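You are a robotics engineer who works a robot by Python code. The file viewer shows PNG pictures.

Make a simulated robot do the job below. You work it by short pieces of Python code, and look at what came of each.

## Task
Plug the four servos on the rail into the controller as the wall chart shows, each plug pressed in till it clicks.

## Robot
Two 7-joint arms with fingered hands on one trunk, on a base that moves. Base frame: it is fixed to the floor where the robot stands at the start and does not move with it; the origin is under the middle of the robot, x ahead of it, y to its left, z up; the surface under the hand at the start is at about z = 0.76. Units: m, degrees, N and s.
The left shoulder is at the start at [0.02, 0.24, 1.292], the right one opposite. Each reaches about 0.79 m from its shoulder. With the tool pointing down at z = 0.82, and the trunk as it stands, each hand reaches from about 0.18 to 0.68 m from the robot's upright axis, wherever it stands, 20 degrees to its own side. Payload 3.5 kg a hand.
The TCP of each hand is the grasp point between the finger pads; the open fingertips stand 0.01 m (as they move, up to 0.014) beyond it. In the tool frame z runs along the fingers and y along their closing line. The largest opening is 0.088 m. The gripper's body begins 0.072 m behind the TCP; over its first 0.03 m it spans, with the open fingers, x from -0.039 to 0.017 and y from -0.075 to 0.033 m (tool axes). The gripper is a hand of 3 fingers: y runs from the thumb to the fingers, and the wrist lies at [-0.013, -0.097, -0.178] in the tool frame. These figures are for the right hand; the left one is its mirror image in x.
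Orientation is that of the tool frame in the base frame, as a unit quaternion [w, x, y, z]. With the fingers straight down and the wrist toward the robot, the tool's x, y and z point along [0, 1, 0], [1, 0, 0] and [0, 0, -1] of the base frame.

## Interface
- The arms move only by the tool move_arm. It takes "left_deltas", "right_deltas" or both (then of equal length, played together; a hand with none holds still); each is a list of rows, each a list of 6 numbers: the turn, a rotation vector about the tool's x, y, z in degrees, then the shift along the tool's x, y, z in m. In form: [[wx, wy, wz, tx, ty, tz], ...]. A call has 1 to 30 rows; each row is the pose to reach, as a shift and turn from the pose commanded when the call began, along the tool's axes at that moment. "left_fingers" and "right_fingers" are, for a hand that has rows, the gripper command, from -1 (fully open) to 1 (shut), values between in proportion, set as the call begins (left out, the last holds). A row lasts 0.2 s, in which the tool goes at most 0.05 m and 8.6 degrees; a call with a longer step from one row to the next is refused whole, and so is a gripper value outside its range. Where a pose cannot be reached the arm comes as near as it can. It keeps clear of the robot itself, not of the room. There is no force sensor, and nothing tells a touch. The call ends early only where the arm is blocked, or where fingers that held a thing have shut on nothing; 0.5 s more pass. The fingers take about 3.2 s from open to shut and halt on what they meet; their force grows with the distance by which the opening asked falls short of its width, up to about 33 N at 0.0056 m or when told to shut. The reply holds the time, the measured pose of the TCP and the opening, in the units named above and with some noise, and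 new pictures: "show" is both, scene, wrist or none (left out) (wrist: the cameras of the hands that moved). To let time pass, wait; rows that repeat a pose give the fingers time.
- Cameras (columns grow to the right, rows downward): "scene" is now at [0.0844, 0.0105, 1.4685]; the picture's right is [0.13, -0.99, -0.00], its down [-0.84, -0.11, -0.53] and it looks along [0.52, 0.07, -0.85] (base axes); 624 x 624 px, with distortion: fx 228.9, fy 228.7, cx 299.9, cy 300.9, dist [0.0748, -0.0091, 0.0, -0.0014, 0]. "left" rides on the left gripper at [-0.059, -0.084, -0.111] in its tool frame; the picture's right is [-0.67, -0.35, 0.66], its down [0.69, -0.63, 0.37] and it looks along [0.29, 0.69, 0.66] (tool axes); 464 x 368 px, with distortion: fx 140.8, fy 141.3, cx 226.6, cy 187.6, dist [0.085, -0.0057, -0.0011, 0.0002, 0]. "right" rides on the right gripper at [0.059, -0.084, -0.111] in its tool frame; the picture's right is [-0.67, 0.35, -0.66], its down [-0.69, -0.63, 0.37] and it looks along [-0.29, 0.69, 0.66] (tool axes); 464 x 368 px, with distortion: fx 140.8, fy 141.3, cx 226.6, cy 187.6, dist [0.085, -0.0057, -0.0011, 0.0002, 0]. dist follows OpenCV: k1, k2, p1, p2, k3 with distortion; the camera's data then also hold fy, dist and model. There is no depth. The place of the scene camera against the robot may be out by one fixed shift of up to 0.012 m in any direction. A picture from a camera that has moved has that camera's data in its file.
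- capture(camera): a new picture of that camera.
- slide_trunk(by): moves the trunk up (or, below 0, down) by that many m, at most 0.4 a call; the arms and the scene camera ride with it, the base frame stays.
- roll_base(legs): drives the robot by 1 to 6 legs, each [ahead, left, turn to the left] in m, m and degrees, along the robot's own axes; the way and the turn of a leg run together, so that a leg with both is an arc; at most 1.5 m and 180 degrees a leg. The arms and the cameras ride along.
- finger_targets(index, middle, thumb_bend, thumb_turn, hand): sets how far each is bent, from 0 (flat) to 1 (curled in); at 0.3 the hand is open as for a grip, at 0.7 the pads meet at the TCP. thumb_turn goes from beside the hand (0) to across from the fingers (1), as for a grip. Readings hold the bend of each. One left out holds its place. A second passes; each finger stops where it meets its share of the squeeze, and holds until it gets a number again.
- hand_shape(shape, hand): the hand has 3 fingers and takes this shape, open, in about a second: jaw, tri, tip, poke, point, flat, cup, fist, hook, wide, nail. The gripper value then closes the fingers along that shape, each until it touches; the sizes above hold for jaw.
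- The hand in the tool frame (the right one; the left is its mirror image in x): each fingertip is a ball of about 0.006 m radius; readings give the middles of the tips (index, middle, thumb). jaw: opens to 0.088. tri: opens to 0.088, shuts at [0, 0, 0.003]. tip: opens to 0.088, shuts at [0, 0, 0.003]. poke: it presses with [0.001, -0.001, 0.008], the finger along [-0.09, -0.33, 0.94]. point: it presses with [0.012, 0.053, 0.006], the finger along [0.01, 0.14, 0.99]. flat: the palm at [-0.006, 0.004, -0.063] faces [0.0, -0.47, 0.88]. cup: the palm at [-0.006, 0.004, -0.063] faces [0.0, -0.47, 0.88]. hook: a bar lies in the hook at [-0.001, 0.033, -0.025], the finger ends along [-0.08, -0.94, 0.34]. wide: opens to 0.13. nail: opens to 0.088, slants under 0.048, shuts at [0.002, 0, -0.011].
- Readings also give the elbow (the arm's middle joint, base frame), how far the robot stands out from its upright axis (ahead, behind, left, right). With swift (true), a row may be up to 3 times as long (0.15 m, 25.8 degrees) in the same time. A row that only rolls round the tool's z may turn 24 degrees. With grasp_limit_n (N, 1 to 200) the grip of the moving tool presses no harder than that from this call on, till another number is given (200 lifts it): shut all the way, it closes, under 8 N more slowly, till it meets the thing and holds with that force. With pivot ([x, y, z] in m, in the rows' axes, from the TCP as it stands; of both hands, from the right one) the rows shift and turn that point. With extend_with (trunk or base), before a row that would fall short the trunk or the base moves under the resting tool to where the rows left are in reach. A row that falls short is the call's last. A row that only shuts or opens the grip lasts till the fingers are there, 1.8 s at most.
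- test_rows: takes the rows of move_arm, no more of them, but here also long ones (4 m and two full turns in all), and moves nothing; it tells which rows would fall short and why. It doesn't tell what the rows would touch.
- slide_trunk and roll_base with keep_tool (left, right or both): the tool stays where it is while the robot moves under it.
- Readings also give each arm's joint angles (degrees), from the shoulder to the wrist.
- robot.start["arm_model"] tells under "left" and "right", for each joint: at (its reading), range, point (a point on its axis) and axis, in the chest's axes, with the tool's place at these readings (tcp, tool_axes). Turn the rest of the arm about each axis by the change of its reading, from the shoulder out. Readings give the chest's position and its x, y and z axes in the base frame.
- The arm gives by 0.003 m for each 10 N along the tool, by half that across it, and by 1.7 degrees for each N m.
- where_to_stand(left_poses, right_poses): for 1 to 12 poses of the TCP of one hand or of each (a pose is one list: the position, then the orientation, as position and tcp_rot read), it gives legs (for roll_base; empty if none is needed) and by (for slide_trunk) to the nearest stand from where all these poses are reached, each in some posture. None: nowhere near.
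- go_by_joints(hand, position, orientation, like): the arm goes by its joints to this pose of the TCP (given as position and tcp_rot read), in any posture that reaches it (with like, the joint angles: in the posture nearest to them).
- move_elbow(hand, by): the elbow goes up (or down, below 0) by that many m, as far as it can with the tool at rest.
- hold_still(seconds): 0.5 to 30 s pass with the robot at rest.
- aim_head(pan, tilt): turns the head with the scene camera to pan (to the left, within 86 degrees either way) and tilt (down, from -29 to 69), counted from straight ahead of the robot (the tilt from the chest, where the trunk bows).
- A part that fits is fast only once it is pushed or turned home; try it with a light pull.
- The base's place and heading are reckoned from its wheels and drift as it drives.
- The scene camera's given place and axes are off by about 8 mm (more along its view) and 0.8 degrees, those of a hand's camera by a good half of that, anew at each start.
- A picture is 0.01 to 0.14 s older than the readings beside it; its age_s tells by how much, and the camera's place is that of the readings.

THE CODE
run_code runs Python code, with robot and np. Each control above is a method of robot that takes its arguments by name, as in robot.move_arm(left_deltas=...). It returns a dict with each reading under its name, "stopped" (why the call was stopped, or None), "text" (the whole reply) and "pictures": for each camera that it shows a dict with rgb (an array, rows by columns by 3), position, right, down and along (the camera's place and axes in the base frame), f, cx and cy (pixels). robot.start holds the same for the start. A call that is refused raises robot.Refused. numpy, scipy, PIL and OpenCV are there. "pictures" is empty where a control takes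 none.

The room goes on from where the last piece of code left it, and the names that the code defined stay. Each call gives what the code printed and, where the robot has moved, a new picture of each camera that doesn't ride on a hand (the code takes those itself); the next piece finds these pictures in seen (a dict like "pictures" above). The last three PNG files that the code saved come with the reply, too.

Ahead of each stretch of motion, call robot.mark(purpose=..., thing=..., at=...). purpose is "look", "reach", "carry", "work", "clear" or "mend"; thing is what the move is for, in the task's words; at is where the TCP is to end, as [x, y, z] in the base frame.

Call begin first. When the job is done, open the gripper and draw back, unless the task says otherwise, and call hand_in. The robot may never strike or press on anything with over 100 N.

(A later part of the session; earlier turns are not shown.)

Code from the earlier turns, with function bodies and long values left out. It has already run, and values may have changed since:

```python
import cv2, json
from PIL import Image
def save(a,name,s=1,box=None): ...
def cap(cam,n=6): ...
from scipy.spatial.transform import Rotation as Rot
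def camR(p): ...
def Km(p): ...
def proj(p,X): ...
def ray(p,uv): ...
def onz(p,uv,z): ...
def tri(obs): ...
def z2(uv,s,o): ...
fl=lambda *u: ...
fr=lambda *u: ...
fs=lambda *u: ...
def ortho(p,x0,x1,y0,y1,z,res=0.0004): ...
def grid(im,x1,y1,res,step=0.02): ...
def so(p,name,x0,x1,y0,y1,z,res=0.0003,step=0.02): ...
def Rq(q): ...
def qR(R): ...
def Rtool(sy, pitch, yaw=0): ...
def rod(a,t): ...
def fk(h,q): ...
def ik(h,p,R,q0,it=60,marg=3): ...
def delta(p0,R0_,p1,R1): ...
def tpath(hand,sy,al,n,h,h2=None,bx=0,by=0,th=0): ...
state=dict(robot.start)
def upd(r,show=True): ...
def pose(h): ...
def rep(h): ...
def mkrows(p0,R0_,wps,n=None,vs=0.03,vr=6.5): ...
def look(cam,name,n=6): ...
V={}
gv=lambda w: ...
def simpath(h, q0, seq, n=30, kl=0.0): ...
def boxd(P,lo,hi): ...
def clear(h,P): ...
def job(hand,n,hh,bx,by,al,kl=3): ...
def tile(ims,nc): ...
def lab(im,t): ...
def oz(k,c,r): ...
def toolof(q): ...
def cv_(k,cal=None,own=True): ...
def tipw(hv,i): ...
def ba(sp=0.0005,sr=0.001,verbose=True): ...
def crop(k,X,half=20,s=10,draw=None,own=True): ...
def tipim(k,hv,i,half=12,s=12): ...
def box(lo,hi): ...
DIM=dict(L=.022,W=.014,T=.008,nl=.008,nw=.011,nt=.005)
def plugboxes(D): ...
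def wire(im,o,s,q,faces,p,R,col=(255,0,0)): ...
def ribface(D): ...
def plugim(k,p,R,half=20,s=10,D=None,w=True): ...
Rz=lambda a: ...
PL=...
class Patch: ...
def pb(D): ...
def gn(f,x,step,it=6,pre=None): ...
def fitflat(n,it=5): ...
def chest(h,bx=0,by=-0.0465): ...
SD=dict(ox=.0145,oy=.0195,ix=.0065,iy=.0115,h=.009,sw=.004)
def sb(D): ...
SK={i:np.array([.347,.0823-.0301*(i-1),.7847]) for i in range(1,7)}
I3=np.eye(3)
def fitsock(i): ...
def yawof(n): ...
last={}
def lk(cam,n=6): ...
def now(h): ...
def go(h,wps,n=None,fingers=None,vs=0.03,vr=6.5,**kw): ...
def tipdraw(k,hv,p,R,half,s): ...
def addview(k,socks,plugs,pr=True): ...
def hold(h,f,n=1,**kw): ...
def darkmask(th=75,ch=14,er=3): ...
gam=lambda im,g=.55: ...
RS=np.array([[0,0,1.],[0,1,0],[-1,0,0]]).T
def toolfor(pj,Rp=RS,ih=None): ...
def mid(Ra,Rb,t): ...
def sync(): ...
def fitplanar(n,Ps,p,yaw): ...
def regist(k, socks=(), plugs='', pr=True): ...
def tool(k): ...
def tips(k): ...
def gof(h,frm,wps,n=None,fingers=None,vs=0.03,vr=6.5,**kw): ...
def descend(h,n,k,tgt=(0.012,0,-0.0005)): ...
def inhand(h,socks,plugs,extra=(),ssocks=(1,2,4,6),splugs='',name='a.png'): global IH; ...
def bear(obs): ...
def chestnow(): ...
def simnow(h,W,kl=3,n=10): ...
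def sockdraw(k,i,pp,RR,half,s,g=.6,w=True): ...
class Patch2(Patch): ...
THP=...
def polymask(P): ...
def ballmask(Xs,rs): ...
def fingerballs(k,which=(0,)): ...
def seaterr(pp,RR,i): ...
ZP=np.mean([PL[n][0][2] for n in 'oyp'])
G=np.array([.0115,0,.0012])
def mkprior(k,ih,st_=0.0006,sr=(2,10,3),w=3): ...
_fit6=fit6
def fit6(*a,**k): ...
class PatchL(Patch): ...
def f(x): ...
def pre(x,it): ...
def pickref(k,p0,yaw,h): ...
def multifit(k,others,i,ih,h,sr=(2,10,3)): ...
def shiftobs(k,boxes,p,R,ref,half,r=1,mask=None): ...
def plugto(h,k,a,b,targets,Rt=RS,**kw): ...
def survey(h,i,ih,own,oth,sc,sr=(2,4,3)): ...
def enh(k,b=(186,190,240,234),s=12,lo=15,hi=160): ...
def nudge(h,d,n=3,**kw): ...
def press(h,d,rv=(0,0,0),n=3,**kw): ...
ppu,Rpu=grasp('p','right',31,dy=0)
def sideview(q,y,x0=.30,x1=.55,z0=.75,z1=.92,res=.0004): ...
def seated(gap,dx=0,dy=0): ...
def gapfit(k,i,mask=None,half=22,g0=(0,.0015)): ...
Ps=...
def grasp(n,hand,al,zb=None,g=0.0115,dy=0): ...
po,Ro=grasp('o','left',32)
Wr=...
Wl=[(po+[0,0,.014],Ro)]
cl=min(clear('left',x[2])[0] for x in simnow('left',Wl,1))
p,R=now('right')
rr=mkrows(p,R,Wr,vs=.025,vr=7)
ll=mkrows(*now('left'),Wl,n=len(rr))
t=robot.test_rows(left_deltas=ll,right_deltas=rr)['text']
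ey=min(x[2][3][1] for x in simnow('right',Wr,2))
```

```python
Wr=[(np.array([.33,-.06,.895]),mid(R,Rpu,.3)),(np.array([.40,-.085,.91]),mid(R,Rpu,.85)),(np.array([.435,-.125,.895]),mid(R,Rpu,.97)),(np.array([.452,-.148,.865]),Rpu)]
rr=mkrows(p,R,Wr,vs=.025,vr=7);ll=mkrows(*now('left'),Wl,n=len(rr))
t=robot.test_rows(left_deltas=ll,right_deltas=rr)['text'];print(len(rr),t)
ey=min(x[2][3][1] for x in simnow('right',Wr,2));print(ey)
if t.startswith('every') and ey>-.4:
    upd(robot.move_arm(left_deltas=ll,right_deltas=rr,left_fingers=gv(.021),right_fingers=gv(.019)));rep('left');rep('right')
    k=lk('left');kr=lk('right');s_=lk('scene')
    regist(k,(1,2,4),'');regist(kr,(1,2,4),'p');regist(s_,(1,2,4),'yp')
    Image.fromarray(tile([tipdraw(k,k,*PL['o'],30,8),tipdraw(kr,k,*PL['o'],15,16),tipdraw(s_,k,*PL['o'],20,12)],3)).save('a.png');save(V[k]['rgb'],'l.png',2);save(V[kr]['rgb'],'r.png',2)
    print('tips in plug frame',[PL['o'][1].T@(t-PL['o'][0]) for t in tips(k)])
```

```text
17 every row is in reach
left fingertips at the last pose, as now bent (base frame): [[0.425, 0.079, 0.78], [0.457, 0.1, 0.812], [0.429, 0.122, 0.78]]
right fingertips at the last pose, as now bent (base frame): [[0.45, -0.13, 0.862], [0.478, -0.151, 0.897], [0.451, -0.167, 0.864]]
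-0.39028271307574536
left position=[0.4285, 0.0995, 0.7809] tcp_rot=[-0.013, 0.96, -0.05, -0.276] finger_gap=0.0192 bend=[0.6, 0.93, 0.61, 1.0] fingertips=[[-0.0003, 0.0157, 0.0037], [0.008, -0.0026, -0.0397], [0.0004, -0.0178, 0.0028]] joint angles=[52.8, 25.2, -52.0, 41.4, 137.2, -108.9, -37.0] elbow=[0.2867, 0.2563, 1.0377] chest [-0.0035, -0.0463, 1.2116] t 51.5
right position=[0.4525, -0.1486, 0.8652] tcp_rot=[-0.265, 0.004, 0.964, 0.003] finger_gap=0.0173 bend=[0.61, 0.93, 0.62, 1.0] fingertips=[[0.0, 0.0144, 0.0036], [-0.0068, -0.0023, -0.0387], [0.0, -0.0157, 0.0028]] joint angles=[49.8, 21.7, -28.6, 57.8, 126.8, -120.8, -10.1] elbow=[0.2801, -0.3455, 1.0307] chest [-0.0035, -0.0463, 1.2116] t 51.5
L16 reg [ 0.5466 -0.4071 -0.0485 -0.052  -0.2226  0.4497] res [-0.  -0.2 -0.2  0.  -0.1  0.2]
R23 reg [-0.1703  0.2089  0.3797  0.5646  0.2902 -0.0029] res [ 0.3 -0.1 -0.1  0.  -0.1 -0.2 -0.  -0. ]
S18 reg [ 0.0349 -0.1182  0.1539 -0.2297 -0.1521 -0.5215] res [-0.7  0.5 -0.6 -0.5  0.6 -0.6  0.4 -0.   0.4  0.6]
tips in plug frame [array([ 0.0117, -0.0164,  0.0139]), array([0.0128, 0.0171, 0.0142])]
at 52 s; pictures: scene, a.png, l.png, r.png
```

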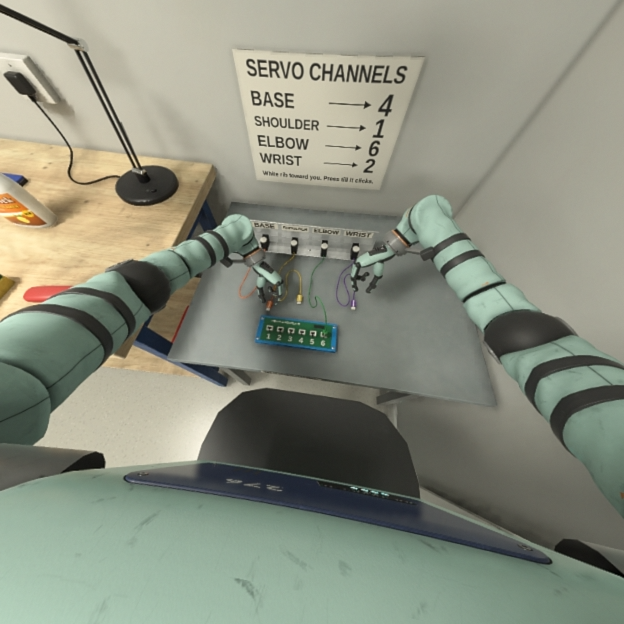

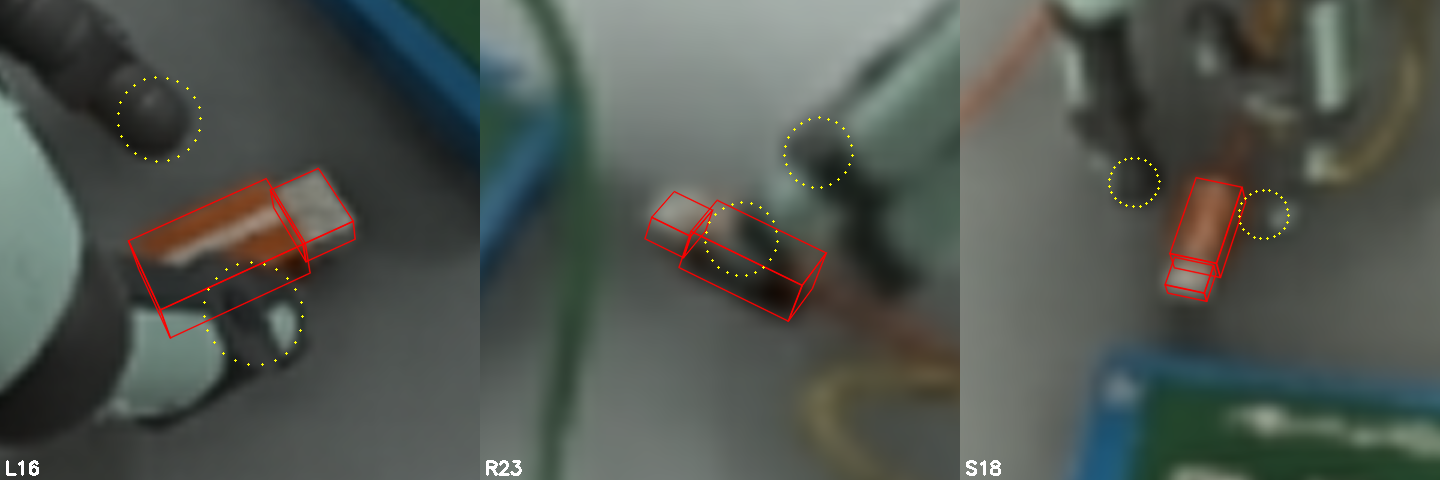

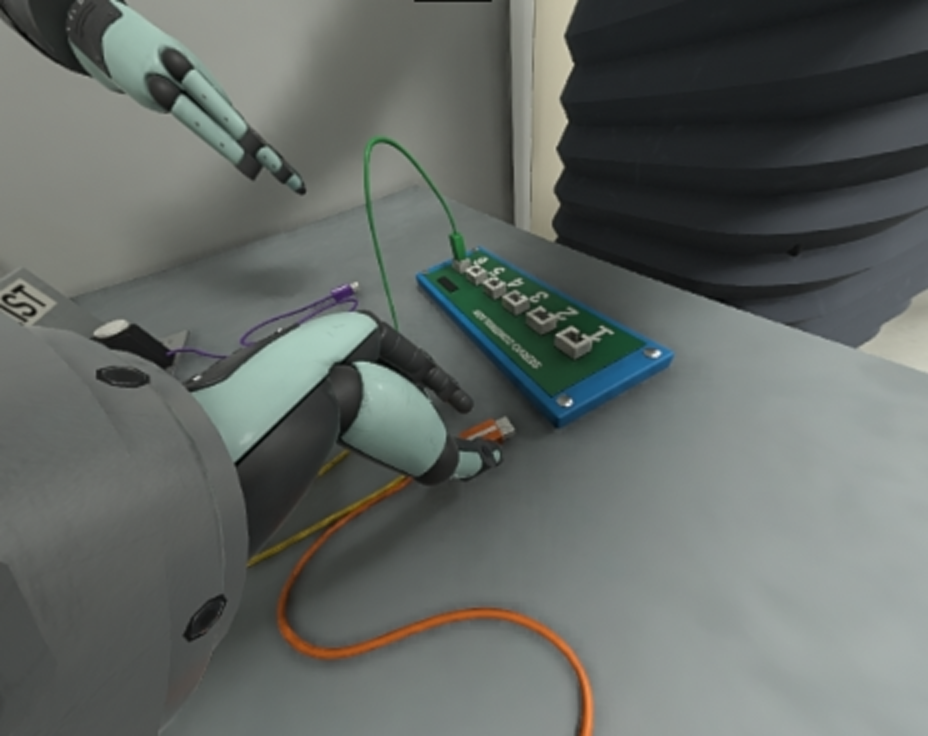

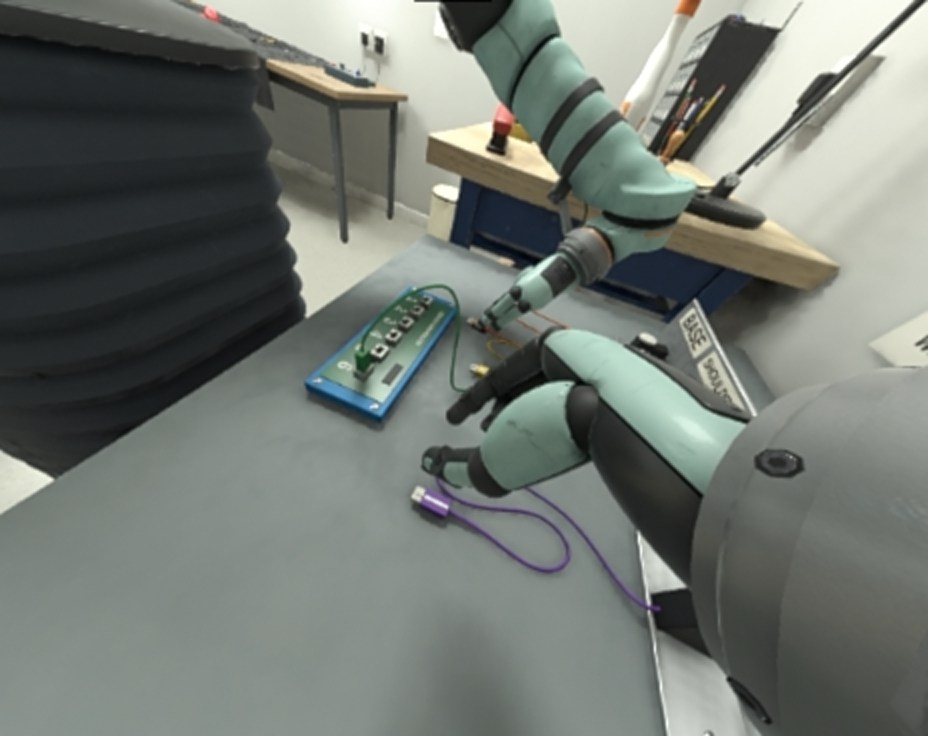

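```python
pc=descend('left','o',k,(0.012,0,0.0))
k1=lk('left');regist(k1,(1,2,4),'o');print('vision err',(tool(k1)[0]-pc)*1000,'tips',[PL['o'][1].T@(t-PL['o'][0]) for t in tips(k1)])
Image.fromarray(tile([gam(tipdraw(k1,k1,*PL['o'],30,10)),gam(plugim(k1,*PL['o'],30,10,w=False))],2)).save('a.png')
```

```text
left 4 rows; at [0.4291 0.0987 0.7702] err mm [-0.2767 -0.5185  2.1431] deg [ 0.036  -0.0675 -0.116 ]
left position=[0.4302, 0.0999, 0.771] tcp_rot=[-0.013, 0.96, -0.051, -0.276] finger_gap=0.0193 bend=[0.6, 0.93, 0.61, 1.0] fingertips=[[-0.0003, 0.0157, 0.0037], [0.008, -0.0026, -0.0397], [-0.0007, -0.018, 0.0027]] joint angles=[53.5, 22.6, -51.7, 35.7, 136.3, -109.0, -40.3] elbow=[0.29, 0.2449, 1.0416] chest [-0.0025, -0.0475, 1.211] t 52.8
L17 reg [ 1.0671 -0.1406  0.6808 -0.0683 -0.2058 -0.1307] res [ 0.9 -0.4 -0.2 -0.2  0.3  0.5 -2.1  0.1]
vision err [ 0.8053 -0.6653  2.8258] tips [array([ 0.0123, -0.0173,  0.0027]), array([0.0126, 0.0164, 0.0037])]
at 53 s; pictures: scene, a.png
```

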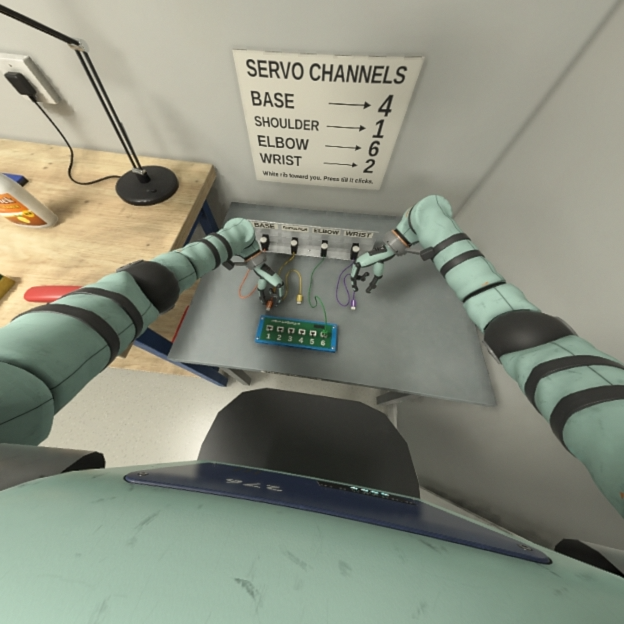

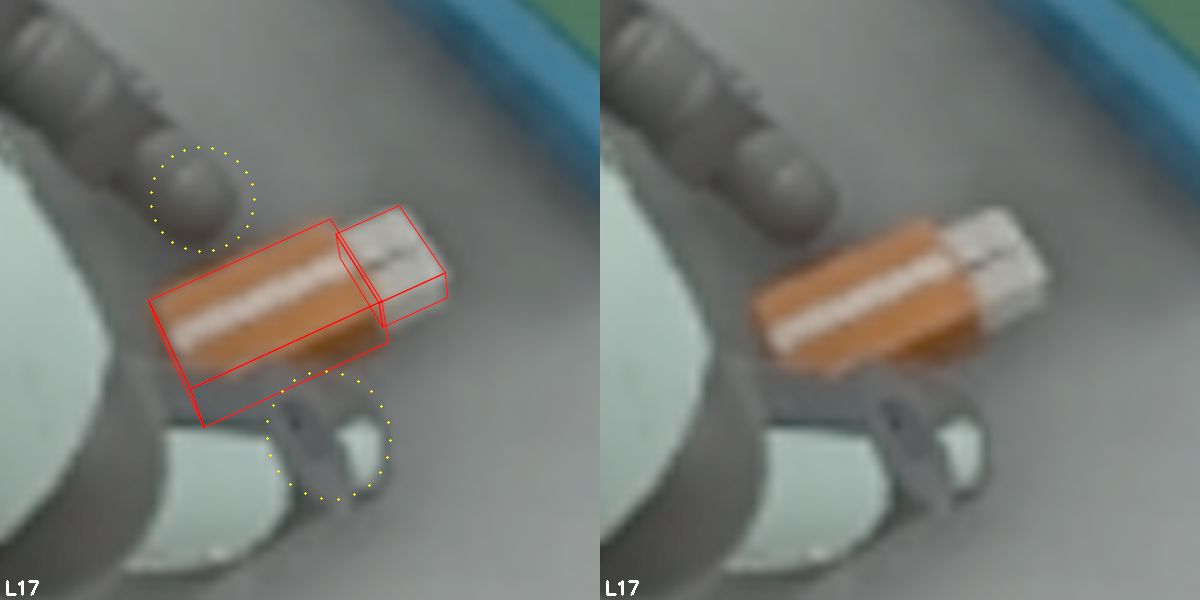

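```python
p,R=now('left')
upd(robot.move_arm(left_deltas=[delta(p,R,p-[0,0,.001],R)]*2,left_fingers=1.0,grasp_limit_n=15));rep('left')
k=lk('left');s_=lk('scene');regist(k,(1,2,4),'');regist(s_,(1,2,4),'yp');print(tool(k)[0],now('left')[0])
print('tips',[PL['o'][1].T@(t-PL['o'][0]) for t in tips(k)])
BLB=(214,190,268,234)
Image.fromarray(tile([enh(k1,BLB),enh(k,BLB)],2)).save('a.png')
```

```text
left position=[0.4304, 0.0965, 0.7697] tcp_rot=[-0.01, 0.96, -0.051, -0.277] finger_gap=0.0052 bend=[0.66, 0.97, 0.67, 1.0] fingertips=[[-0.0004, 0.0087, 0.0046], [0.0073, -0.0024, -0.0444], [-0.0013, -0.011, 0.003]] joint angles=[53.6, 22.2, -51.6, 35.0, 136.4, -109.0, -40.7] elbow=[0.2906, 0.2443, 1.0425] chest [-0.0029, -0.0479, 1.211] t 54.2
L18 reg [-0.2429  0.2766 -1.0689  0.6813 -0.1207 -0.2848] res [-0.3 -0.3  0.4  0.1  0.3  0.5]
S19 reg [ 0.0799 -0.0866 -0.0251 -0.2277 -0.081  -0.3291] res [ 0.1  1.  -0.2 -0.8 -0.3 -0.6  0.7  0.1  0.   0.3]
[0.4302 0.097  0.7706] [0.4305 0.0967 0.7717]
tips [array([ 0.012 , -0.0118,  0.0017]), array([0.0121, 0.0079, 0.0034])]
at 54 s; pictures: scene, a.png
```

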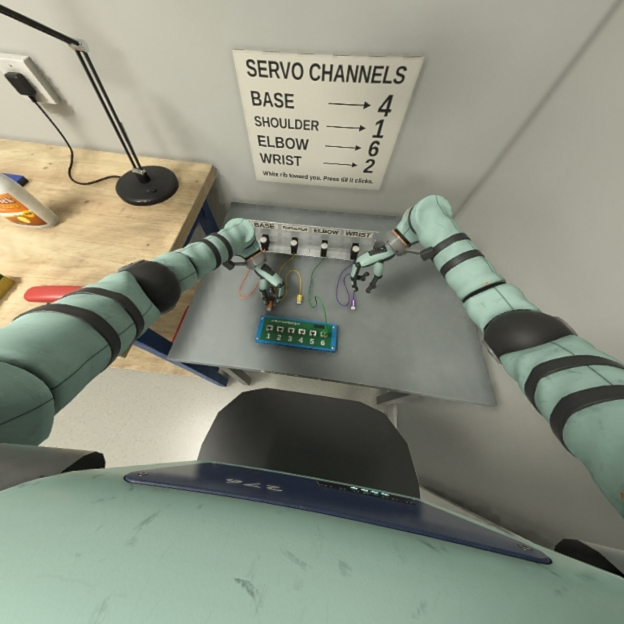

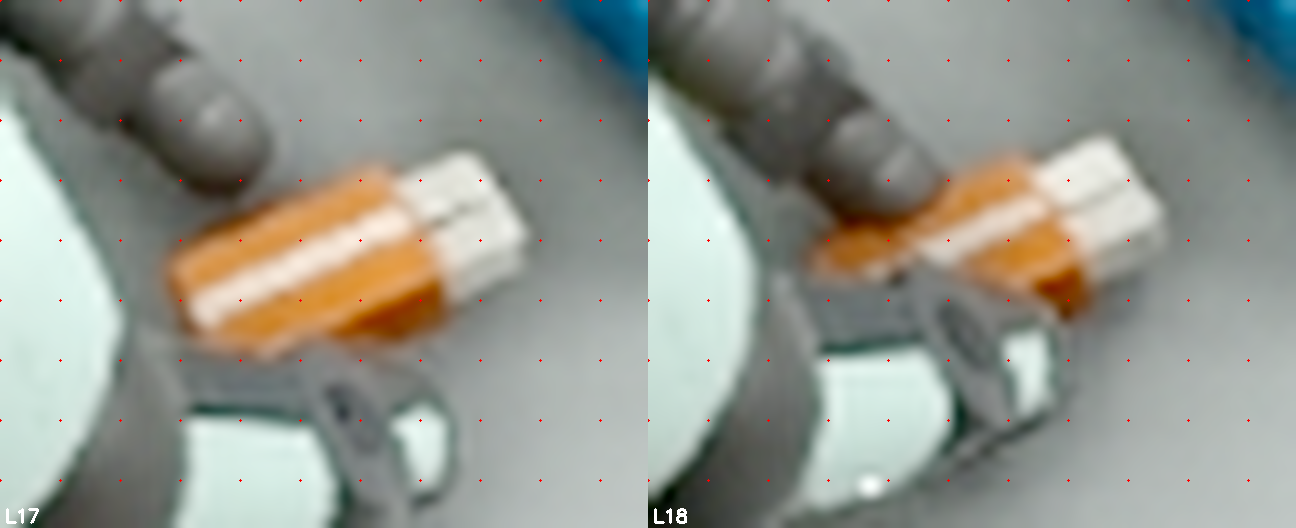

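```python
THP['left']=np.array([z2((u[0]-648,u[1]),12,BLB[:2]) for u in((600,272),(890,264),(912,244),(962,266),(1032,279),(1080,322),(1095,400),(1095,700),(600,700))])
IH0=pickref(k,PL['o'][0]+[0,-.002,0],yawof('o'),'left');IH=IH0
pi,Ri=toolfor(SK[4]);tp,tR=tool(k)
robot.mark(purpose='carry',thing='plug of the base servo to channel 4',at=[float(v) for v in pi])
gof('left',(tp,tR),[(tp+[0,0,.018],tR)],n=3)
def inhand(h,own,sc=None,ih=None,sr=(2,10,3),name='a.png'):
    k=lk(h);regist(k,*own);tp,tR=tool(k);p0,R0_=tp+tR@ih[0],tR@ih[1];c=p0+R0_@[.007,0,0]
    Ps=[PatchL(k,c,22,mask=polymask(THP[h]))];ims=[]
    if sc: s_=lk('scene');regist(s_,*sc);Ps.append(PatchL(s_,c,10,mask=fingerballs(k,(0,2)),sp=3))
    pp,RR=fit6(Ps,p0,R0_,14,prior=mkprior(k,ih,sr=sr));print('plug',pp,Rot.from_matrix(RR).as_euler('xyz',degrees=True),'tips',[RR.T@(t-pp) for t in tips(k)])
    new=(tR.T@(pp-tp),tR.T@RR);print('change in hand mm',(new[0]-ih[0])*1000,'deg (plug axes)',np.degrees(Rot.from_matrix(ih[1].T@new[1]).as_rotvec()))
    Image.fromarray(tile([gam(plugim(k,pp,RR,30,8),.7),gam(plugim(k,pp,RR,30,8,w=False),.7)]+([gam(plugim(s_,pp,RR,20,12),.7)] if sc else []),3)).save(name);return k,new
k,IH=inhand('left',((1,2,4),''),((1,2,4),'yp'),IH0)
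p,R=now('left');ph,Rh=toolfor(SK[4]+[0,0,.018]);pi,Ri=toolfor(SK[4])
W=[(np.array([.42,.09,.825]),mid(R,Rh,.17)),(np.array([.385,.035,.838]),mid(R,Rh,.6)),(ph+[.004,.004,.012],mid(R,Rh,.95)),(ph,Rh)]
print(robot.test_rows(left_deltas=[delta(p,R,*w) for w in W+[(pi-[0,0,.01],Ri)]])['text'])
for kl in(0,3):
    o=simnow('left',W,kl);print([x[2][3].round(3).tolist() for x in o[9::10]],np.round([clear('left',x[2])[0] for x in o[::2]],3),o[-1][0].round())
```

```text
pick [0.416  0.0989 3.6586] 1.114610594260092 [array([ 0.0099, -0.0109,  0.0018]), array([0.0132, 0.0085, 0.0035])]
left 3 rows; at [0.4274 0.1003 0.7854] err mm [-2.8232  3.2351 -3.1747] deg [ 0.354  -0.0991 -0.1258]
left position=[0.4282, 0.1008, 0.7857] tcp_rot=[-0.013, 0.96, -0.051, -0.277] finger_gap=0.0051 bend=[0.65, 1.0, 0.67, 1.0] fingertips=[[-0.0013, 0.0102, 0.0031], [0.0062, -0.0017, -0.0493], [-0.0013, -0.011, 0.003]] joint angles=[52.3, 26.0, -51.6, 43.6, 136.9, -108.9, -35.8] elbow=[0.2874, 0.2645, 1.0398] chest [-0.0033, -0.0461, 1.2109] t 55.2
L19 reg [ 0.5652 -0.4514  0.0067 -0.1735 -0.2082  0.3713] res [-0.   0.  -0.3 -0.1  0.   0.1]
S20 reg [ 0.008  -0.0948  0.2395 -0.2773 -0.2383 -0.4122] res [-1.2  0.2 -0.7 -0.4  0.5 -0.   0.9  0.1  0.5 -0.1]
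plug [0.4136 0.1013 0.7796] [ 1.1917  1.5912 -3.223 ] tips [array([ 0.0112, -0.0107,  0.0045]), array([0.0122, 0.0105, 0.0041])]
change in hand mm [0.0628 0.4738 0.4338] deg (plug axes) [ 0.9405  1.6311 -6.7988]
every row is in reach
left fingertips at the last pose, as now bent (base frame): [[0.345, -0.019, 0.785], [0.304, -0.008, 0.819], [0.345, 0.002, 0.786]]
[[0.255, 0.333, 1.042], [0.168, 0.362, 0.991], [0.042, 0.323, 0.935], [0.022, 0.314, 0.932]] [0.155 0.145 0.134 0.127 0.121 0.114 0.109 0.108 0.111 0.104 0.097 0.095 0.103 0.12  0.142 0.155 0.158 0.161 0.164 0.168] [ -2.  28. -49. 119.   1. -37. -39.]
[[0.253, 0.331, 1.037], [0.164, 0.358, 0.986], [0.04, 0.322, 0.934], [0.021, 0.314, 0.931]] [0.155 0.145 0.134 0.126 0.12  0.113 0.107 0.108 0.109 0.1   0.095 0.095 0.105 0.122 0.144 0.156 0.159 0.162 0.165 0.168] [ -2.  27. -49. 119.   1. -37. -40.]
at 55 s; pictures: scene, a.png
```

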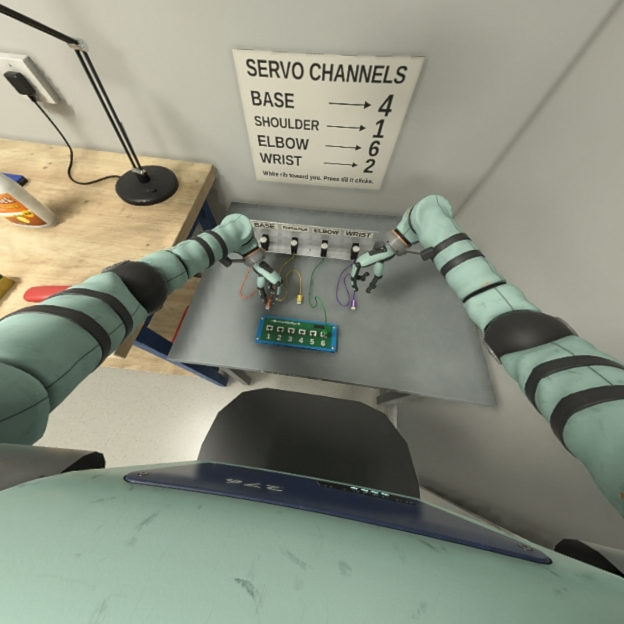

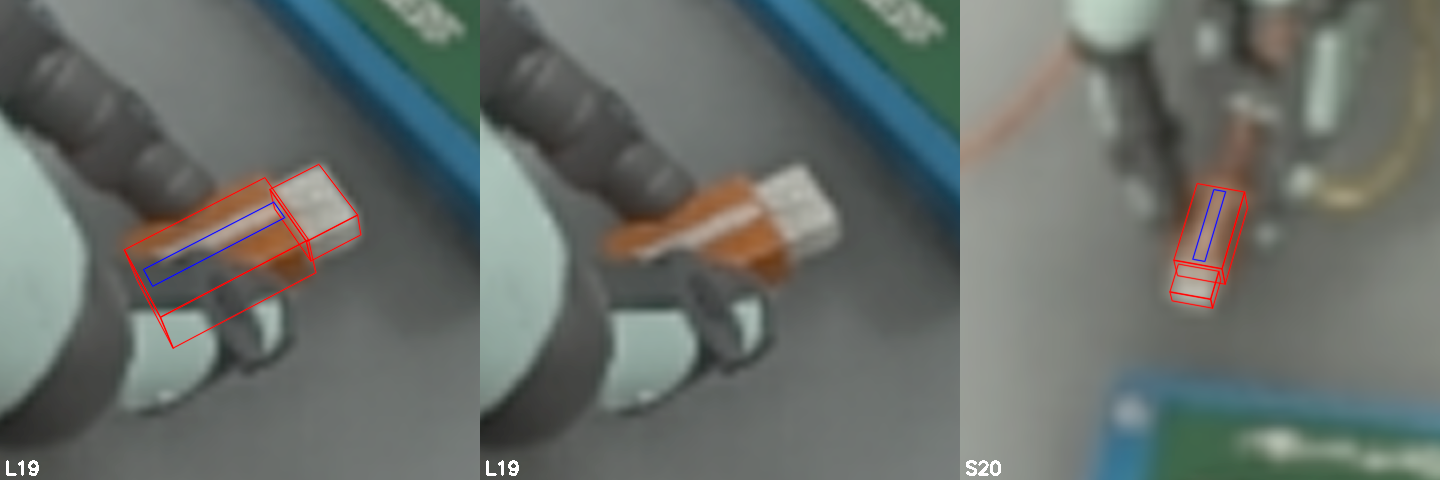

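```python
kr=lk('right',12);regist(kr,(1,2,4),'p');V[k]['rgb']=cap('left',12)['rgb']
tp,tR=tool(k);p0,R0_=tp+tR@IH0[0],tR@IH0[1];c=p0+R0_@[.007,0,0]
PA=PatchL(k,c,22,mask=polymask(THP['left']));PB=PatchL(last['scene'],c,10,mask=fingerballs(k,(0,2)),sp=3);PC=PatchL(kr,c,12,mask=fingerballs(k,(0,)),sp=3)
for sub in([PA],[PA,PB],[PA,PB,PC]):
    pp,RR=_fit6(sub,p0,R0_,25,prior=mkprior(k,IH0,st_=.001,sr=(3,10,5)));print(pp,Rot.from_matrix(RR).as_euler('xyz',degrees=True),[RR.T@(t-pp) for t in tips(k)])
Image.fromarray(tile([enh('L18',BLB),enh(k,BLB)],2)).save('a.png')
Image.fromarray(tile([gam(plugim(v,pp,RR,h_,s,w=w),.7) for w in(1,0) for v,h_,s in((k,24,9),(last['scene'],12,18),(kr,12,18))],3)).save('b.png')
Image.fromarray(gam(PA.show())).save('c.png')
```

```text
R24 reg [-0.2477  0.2596  0.3074  0.7974  0.3911 -0.5026] res [ 0.9 -0.7  0.2  0.  -0.2  0.3 -0.5 -0.1]
fit sd [0.0001 0.0001 0.0002 0.7836 1.0037 0.809 ] rms 1.03
[0.4141 0.1022 0.781 ] [ 1.5799  0.0711 -3.0415] [array([ 0.0108, -0.0117,  0.0028]), array([0.0119, 0.0095, 0.0023])]
fit sd [0.0001 0.0001 0.0001 0.6819 0.7173 0.5356] rms 0.95
[0.4137 0.1013 0.7797] [ 0.5325  0.2216 -3.509 ] [array([ 0.0112, -0.0107,  0.0039]), array([0.0122, 0.0105, 0.0038])]
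fit sd [0.0001 0.0001 0.0001 0.5894 0.6588 0.5199] rms 0.89
[0.4137 0.1016 0.78  ] [ 2.7891  1.5841 -3.9547] [array([ 0.0112, -0.0107,  0.0043]), array([0.012 , 0.0105, 0.0034])]
at 55 s; pictures: a.png, b.png, c.png
```

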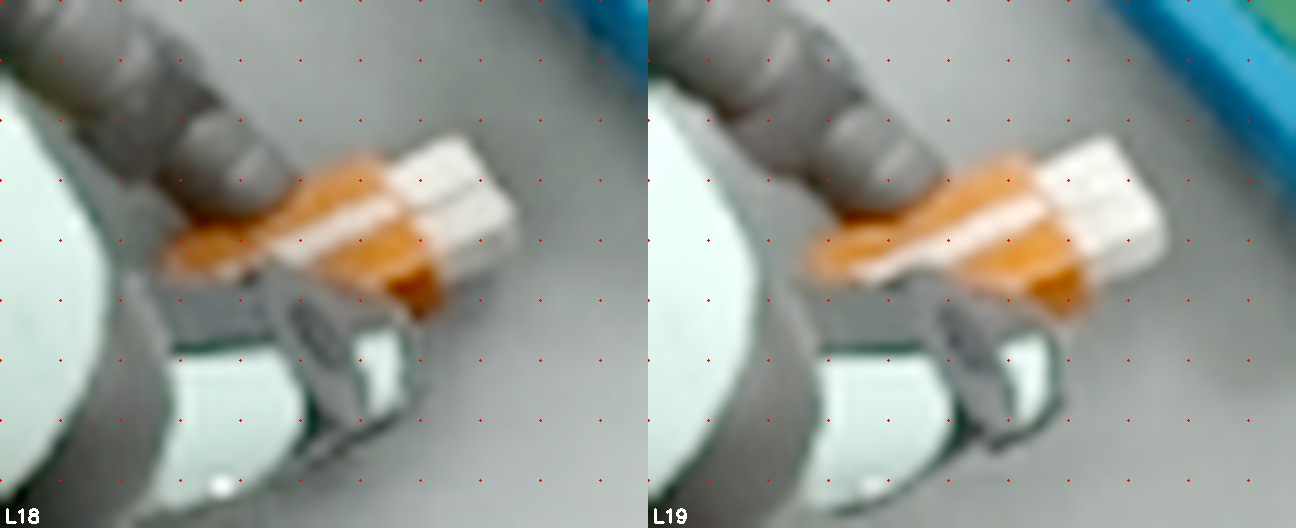

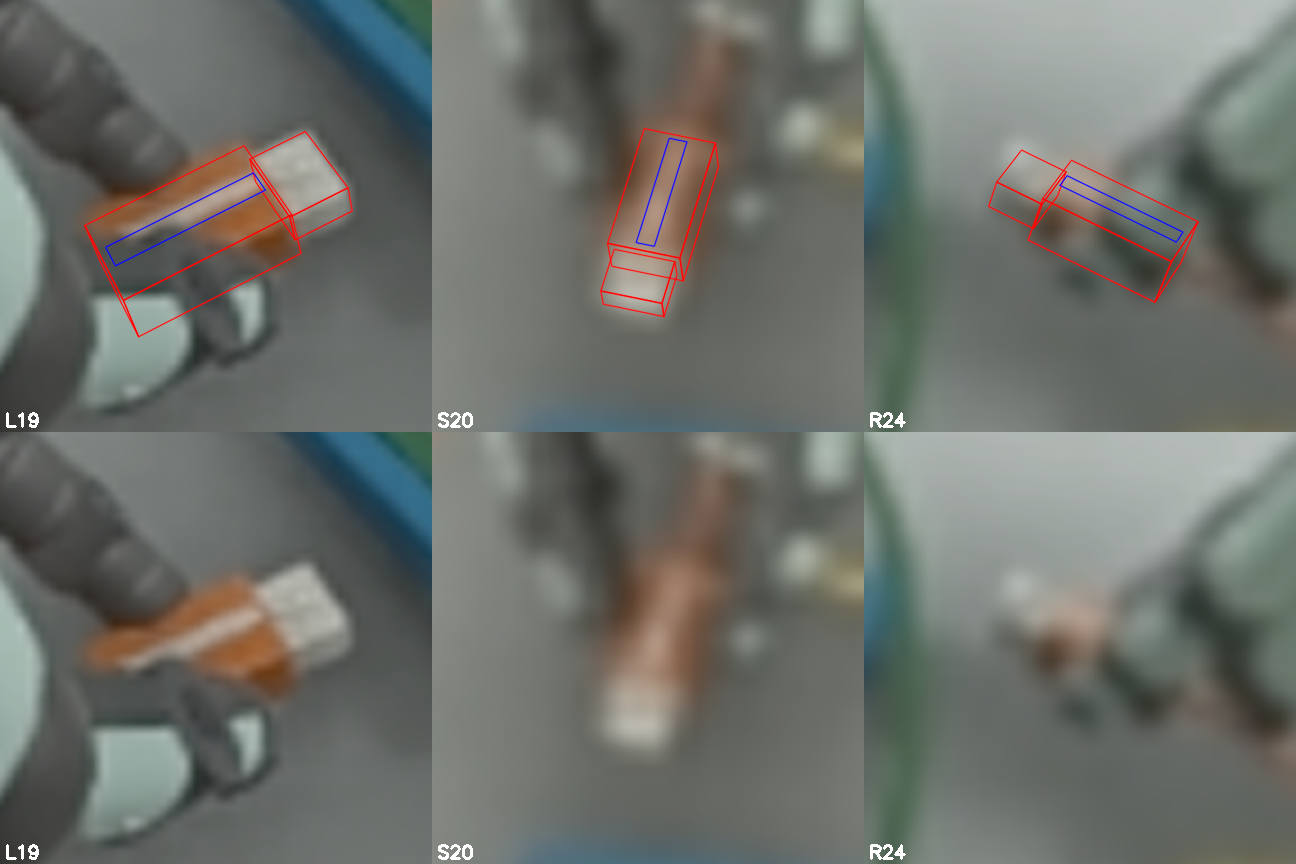

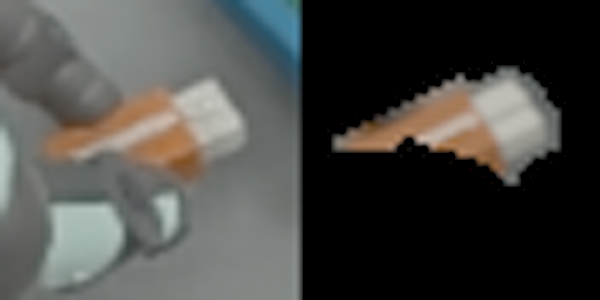

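```python
HUE={'o':(22,22),'y':(52,14),'p':(275,30),'g':(135,25)};CUR='o'
def colmask(im,n):
    hsv=cv2.cvtColor((im/255).astype(np.float32),cv2.COLOR_RGB2HSV);h0,dh=HUE[n]
    return (abs((hsv[...,0]-h0+180)%360-180)<dh)&(hsv[...,1]>.22)
class PatchC(PatchL):
    fixed=False
    def near(s,boxes,p,R,r=2):
        if s.fixed:return
        s.fixed=True
        C=s.cover(boxes,p,R);sil=(C[...,0]<.6).astype(np.uint8);el=lambda r:cv2.getStructuringElement(cv2.MORPH_ELLIPSE,(2*r+1,2*r+1))
        cm=colmask(s.im,CUR)&(cv2.dilate(sil,el(3))>0)
        s.wn=s.w*cv2.dilate(sil,el(3));m=s.wn>0;yy,xx=np.nonzero(m);G_=np.arange(0,s.n+s.sp,s.sp)
        B=np.stack([np.maximum(0,1-abs(yy-a)/s.sp)*np.maximum(0,1-abs(xx-b)/s.sp) for a in G_ for b in G_],1);s.B=B[:,B.sum(0)>.05]
        bgm=((C[...,0]>.97)&~cm).astype(float);gb=lambda sg:cv2.GaussianBlur(s.lin*bgm[...,None],(0,0),sg)/(cv2.GaussianBlur(bgm,(0,0),sg)[...,None]+1e-9)
        w=np.clip(cv2.GaussianBlur(bgm,(0,0),1.0)*200,0,1)[...,None];s.bg0=w*gb(1.0)+(1-w)*gb(4)
def robust6(mk,p0,R0_,prior,starts=((0,0,0),(0,0,6),(0,0,-6))):
    Ps=mk();[P.near(pb(DIM),p0,R0_) for P in Ps];best=[]
    for rv in starts:
        R1_=R0_@Rot.from_rotvec(np.radians(rv)).as_matrix();a,b=fit6(Ps,p0+R0_@G-R1_@G,R1_,12,prior=prior)
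        r=np.concatenate([P.res(pb(DIM),a,b) for P in Ps]+[prior(a,b)]);best.append((np.sum(np.sqrt(1+(r/2.5)**2)),a,b))
    _,a,b=min(best,key=lambda t:t[0]);Ps=mk();a,b=fit6(Ps,a,b,10,prior=prior);return a,b,Ps
def pickref(k,p0,yaw,h):
    pr=lambda p,R:np.r_[(p[2]-ZP)/.00005,R[2,:2]/.001]
    a,b,Ps=robust6(lambda:[PatchC(k,p0+[.007,0,0],22,mask=polymask(THP[h]))],p0,Rz(yaw),pr)
    tp,tR=tool(k);print('pick',a,Rot.from_matrix(b).as_euler('xyz',degrees=True),[b.T@(t-a) for t in tips(k)]);return tR.T@(a-tp),tR.T@b
IH0=pickref('L18',PL['o'][0]+[0,-.002,0],yawof('o'),'left')
tp,tR=tool(k);p0,R0_=tp+tR@IH0[0],tR@IH0[1];c=p0+R0_@[.007,0,0]
mk=lambda:[PatchC(k,c,22,mask=polymask(THP['left'])),PatchC(last['scene'],c,10,mask=fingerballs(k,(0,2)),sp=3),PatchC(kr,c,12,mask=fingerballs(k,(0,)),sp=3)]
for m in(1,2,3):
    pp,RR,Ps=robust6(lambda:mk()[:m],p0,R0_,mkprior(k,IH0,st_=.001,sr=(3,10,5)));print(pp,Rot.from_matrix(RR).as_euler('xyz',degrees=True),[RR.T@(t-pp) for t in tips(k)])
Image.fromarray(tile([gam(plugim(v,pp,RR,h_,s,w=w),.7) for w in(1,) for v,h_,s in((k,24,9),(last['scene'],12,18),(kr,12,18))],3)).save('b.png')
Image.fromarray(gam(Ps[0].show())).save('c.png')
```

```text
pick [0.416  0.099  0.7652] [ 0.0227 -0.0011  3.4535] [array([ 0.0099, -0.011 ,  0.0017]), array([0.0132, 0.0084, 0.0034])]
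[0.4139 0.1019 0.7804] [ 2.018  -0.2019 -2.3952] [array([ 0.0109, -0.0114,  0.0034]), array([0.0122, 0.0098, 0.0028])]
[0.4136 0.1011 0.7795] [ 0.1355 -0.6672 -3.249 ] [array([ 0.0113, -0.0106,  0.004 ]), array([0.0123, 0.0106, 0.004 ])]
[0.4138 0.1017 0.7803] [ 4.3499  1.4998 -4.1869] [array([ 0.0112, -0.0107,  0.0044]), array([0.0119, 0.0104, 0.0029])]
at 55 s; pictures: b.png, c.png
```

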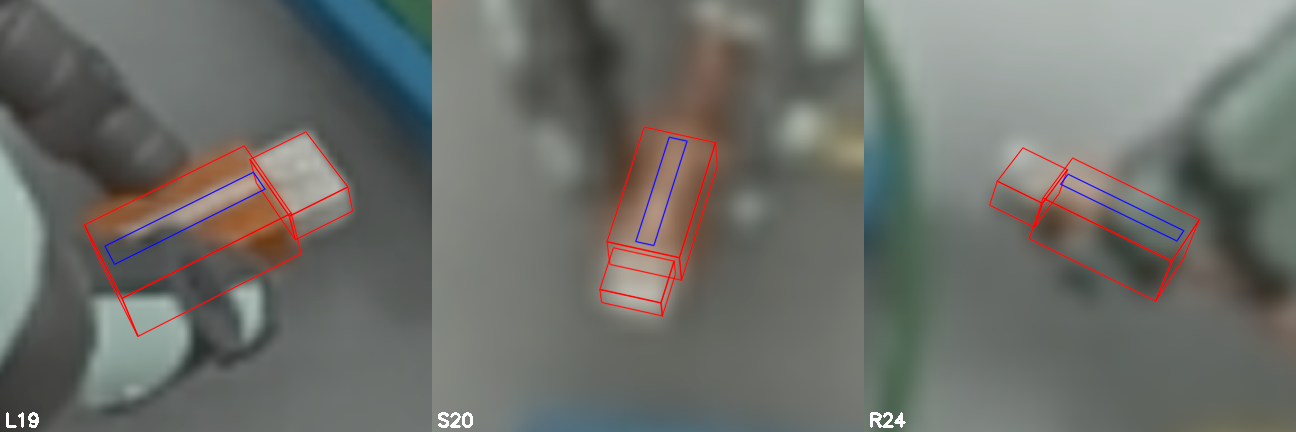

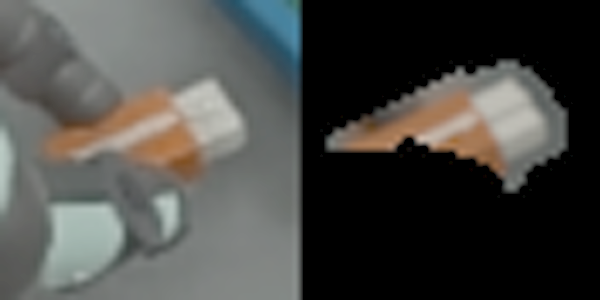

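```python
IXP={'left':np.array([z2(u,12,BLB[:2]) for u in((170,190),(180,225),(215,232),(265,226),(305,195),(300,165),(240,100),(150,100))]),
     'right':np.array([z2(u,12,(186,190)) for u in((415,240),(425,265),(455,290),(490,302),(520,285),(560,200),(470,180))])}
def ownmask(h): return lambda s:polymask(THP[h])(s)*polymask(IXP[h])(s)
def pickref(k,p0,yaw,h):
    pr=lambda p,R:np.r_[(p[2]-ZP)/.00005,R[2,:2]/.001]
    a,b,Ps=robust6(lambda:[PatchC(k,p0+[.007,0,0],22,mask=ownmask(h))],p0,Rz(yaw),pr)
    tp,tR=tool(k);print('pick',a,Rot.from_matrix(b).as_euler('xyz',degrees=True),[b.T@(t-a) for t in tips(k)]);return tR.T@(a-tp),tR.T@b
IH0=pickref('L18',PL['o'][0]+[0,-.003,0],yawof('o')-4,'left')
tp,tR=tool('L18');im18=gam(plugim('L18',tp+tR@IH0[0],tR@IH0[1],24,9),.7)
tp,tR=tool(k);p0,R0_=tp+tR@IH0[0],tR@IH0[1];c=p0+R0_@[.007,0,0]
mk=lambda:[PatchC(k,c,22,mask=ownmask('left')),PatchC(last['scene'],c,10,mask=fingerballs(k,(0,2)),sp=3),PatchC(kr,c,12,mask=fingerballs(k,(0,)),sp=3)]
for m in(1,2,3):
    pp,RR,Ps=robust6(lambda:mk()[:m],p0,R0_,mkprior(k,IH0,st_=.001,sr=(3,10,5)));print(pp,Rot.from_matrix(RR).as_euler('xyz',degrees=True),[RR.T@(t-pp) for t in tips(k)])
Image.fromarray(tile([im18]+[gam(plugim(v,pp,RR,h_,s,w=w),.7) for w in(1,) for v,h_,s in((k,24,9),(last['scene'],12,18),(kr,12,18))],2)).save('b.png')
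```

```text
pick [0.4159 0.0985 0.7651] [-0.0005  0.0146 -1.6502] [array([ 0.0109, -0.0096,  0.0018]), array([0.0125, 0.0101, 0.0036])]
[0.4143 0.1022 0.7812] [-0.7824 -4.0894 -2.8577] [array([ 0.0107, -0.0118,  0.0014]), array([0.0119, 0.0094, 0.0017])]
[0.4135 0.1009 0.7791] [-0.7186 -3.1742 -3.2637] [array([ 0.0115, -0.0104,  0.0036]), array([0.0125, 0.0108, 0.0039])]
[0.4137 0.1014 0.7799] [-0.4866 -1.1433 -4.4218] [array([ 0.0114, -0.0106,  0.0033]), array([0.012 , 0.0106, 0.0036])]
at 55 s; pictures: b.png
```

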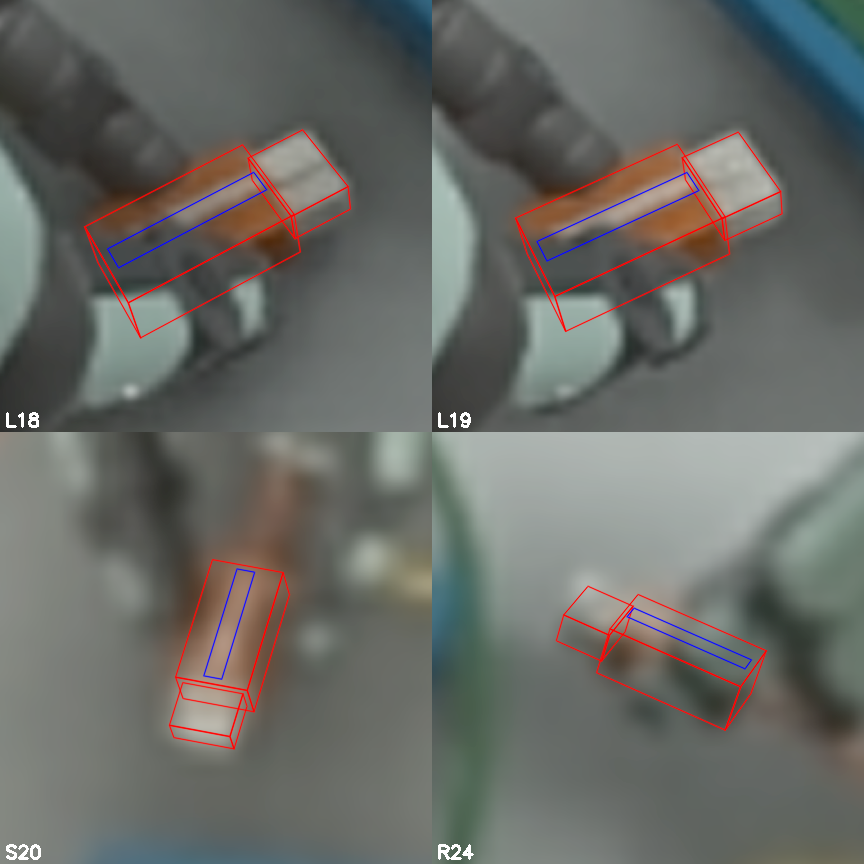

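```python
IH=(tR.T@(pp-tp),tR.T@RR)
def multifit(k,others,i,ih,h,sr=(2,10,3),st_=.0006):
    tp,tR=tool(k);p0,R0_=tp+tR@ih[0],tR@ih[1];c=p0+R0_@[.007,0,0];print('unchanged grip:',*seaterr(p0,R0_,i));out=[]
    mk=lambda:[PatchC(k,c,22,mask=ownmask(h))]+[PatchC(e,c,16 if e[0]!='S' else 9,mask=fingerballs(k,(0,) if e[0]!='S' else (0,2)),sp=3) for e in others]
    for m in range(1,len(others)+2):
        a,b,_=robust6(lambda:mk()[:m],p0,R0_,mkprior(k,ih,sr=sr,st_=st_),starts=((0,0,0),(0,6,0),(0,-6,0)));print(m,*seaterr(a,b,i));out.append((a,b))
    return out
p,R=tp,tR;ph,Rh=toolfor(SK[4]+[0,0,.016]);pi,Ri=toolfor(SK[4])
W=[(np.array([.42,.09,.825]),mid(R,Rh,.17)),(np.array([.405,.065,.833]),mid(R,Rh,.36))]
gof('left',(p,R),W,vs=.015,vr=6);print(state['stands out'])
W2=[(np.array([.385,.035,.838]),mid(R,Rh,.6)),(ph+[.004,.004,.012],mid(R,Rh,.95)),(ph,Rh)]
cl=min(clear('left',x[2])[0] for x in simnow('left',W2,1));print(cl)
k=lk('left');regist(k,(1,2,4),'')
Image.fromarray(tile([enh('L19',BLB),enh(k,BLB)],2)).save('b.png')
if cl>.085 and not state['stopped']:
    gof('left',tool(k),W2,vs=.015,vr=6)
    k,a,b=survey('left',4,IH,((1,2,3,4),''),((1,2,5),'p'),((1,),'yp'),sr=(2,10,3))
    save(V[k]['rgb'],'l.png',2)
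```

```text
left 7 rows; at [0.4053 0.0653 0.8343] err mm [0.2916 0.3093 1.3118] deg [-0.2037 -0.0762  0.0913]
left position=[0.4047, 0.0657, 0.8336] tcp_rot=[-0.013, 0.999, -0.035, 0.0] finger_gap=0.005 bend=[0.65, 1.0, 0.67, 1.0] fingertips=[[-0.0002, 0.0094, 0.0041], [0.0062, -0.0017, -0.0493], [-0.0021, -0.0112, 0.0025]] joint angles=[37.8, 42.8, -46.8, 98.8, 101.2, -77.4, -27.8] elbow=[0.2222, 0.3608, 1.034] chest [-0.0036, -0.0458, 1.2111] t 57.2
[0.614, 0.23, 0.484, 0.375]
0.09470594793384927
L20 reg [ 0.1898 -0.3013 -0.2235  0.0631 -0.1276 -0.1003] res [-0.6 -0.   0.1 -0.1  0.5  0.2]
left 11 rows; at [ 0.3406 -0.0093  0.8142] err mm [-1.7647 -0.8392 -0.4845] deg [0.3694 0.0136 0.0534]
left position=[0.3431, -0.009, 0.8133] tcp_rot=[-0.017, 0.879, -0.005, 0.476] finger_gap=0.0046 bend=[0.64, 1.0, 0.66, 1.0] fingertips=[[-0.001, 0.0098, 0.0043], [0.0062, -0.0017, -0.0493], [-0.0006, -0.0114, 0.003]] joint angles=[0.0, 28.3, -50.5, 119.5, 0.2, -40.1, -32.5] elbow=[0.0307, 0.3179, 0.9329] chest [-0.0049, -0.0462, 1.2113] t 59.9
L21 reg [ 2.0601 -0.6664 -0.7177 -0.0877  0.1307  0.0704] res [ 0.  -0.1  0.3 -0.9 -4.8  0.8  2.2  0.5]
S21 reg [-0.0261 -0.0763  0.1163 -0.2044 -0.0465 -0.3213] res [-0.7 -0.1  0.4  0.1  0.4  0. ]
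R25 reg [-0.1377  0.3436  0.387   0.4912  0.4096 -0.351 ] res [-0.1  0.3 -0.5 -0.1  9.2 -2.3 -0.4  0.2]
unchanged grip: nose tip mm [ 0.29 -1.35  6.79] junction [ 0.29 -1.4  14.79] rot [0.4 0.  0.1]
1 nose tip mm [-0.31 -1.35  6.55] junction [ 0.   -1.5  14.54] rot [1.1 2.3 1. ]
2 nose tip mm [-0.41 -1.33  6.56] junction [ 0.11 -1.46 14.54] rot [1.  3.7 2.3]
3 nose tip mm [ 0.15 -1.84  6.4 ] junction [ 0.54 -1.86 14.39] rot [0.2 2.8 1.5]
at 60 s; pictures: scene, b.png, a.png, l.png
```

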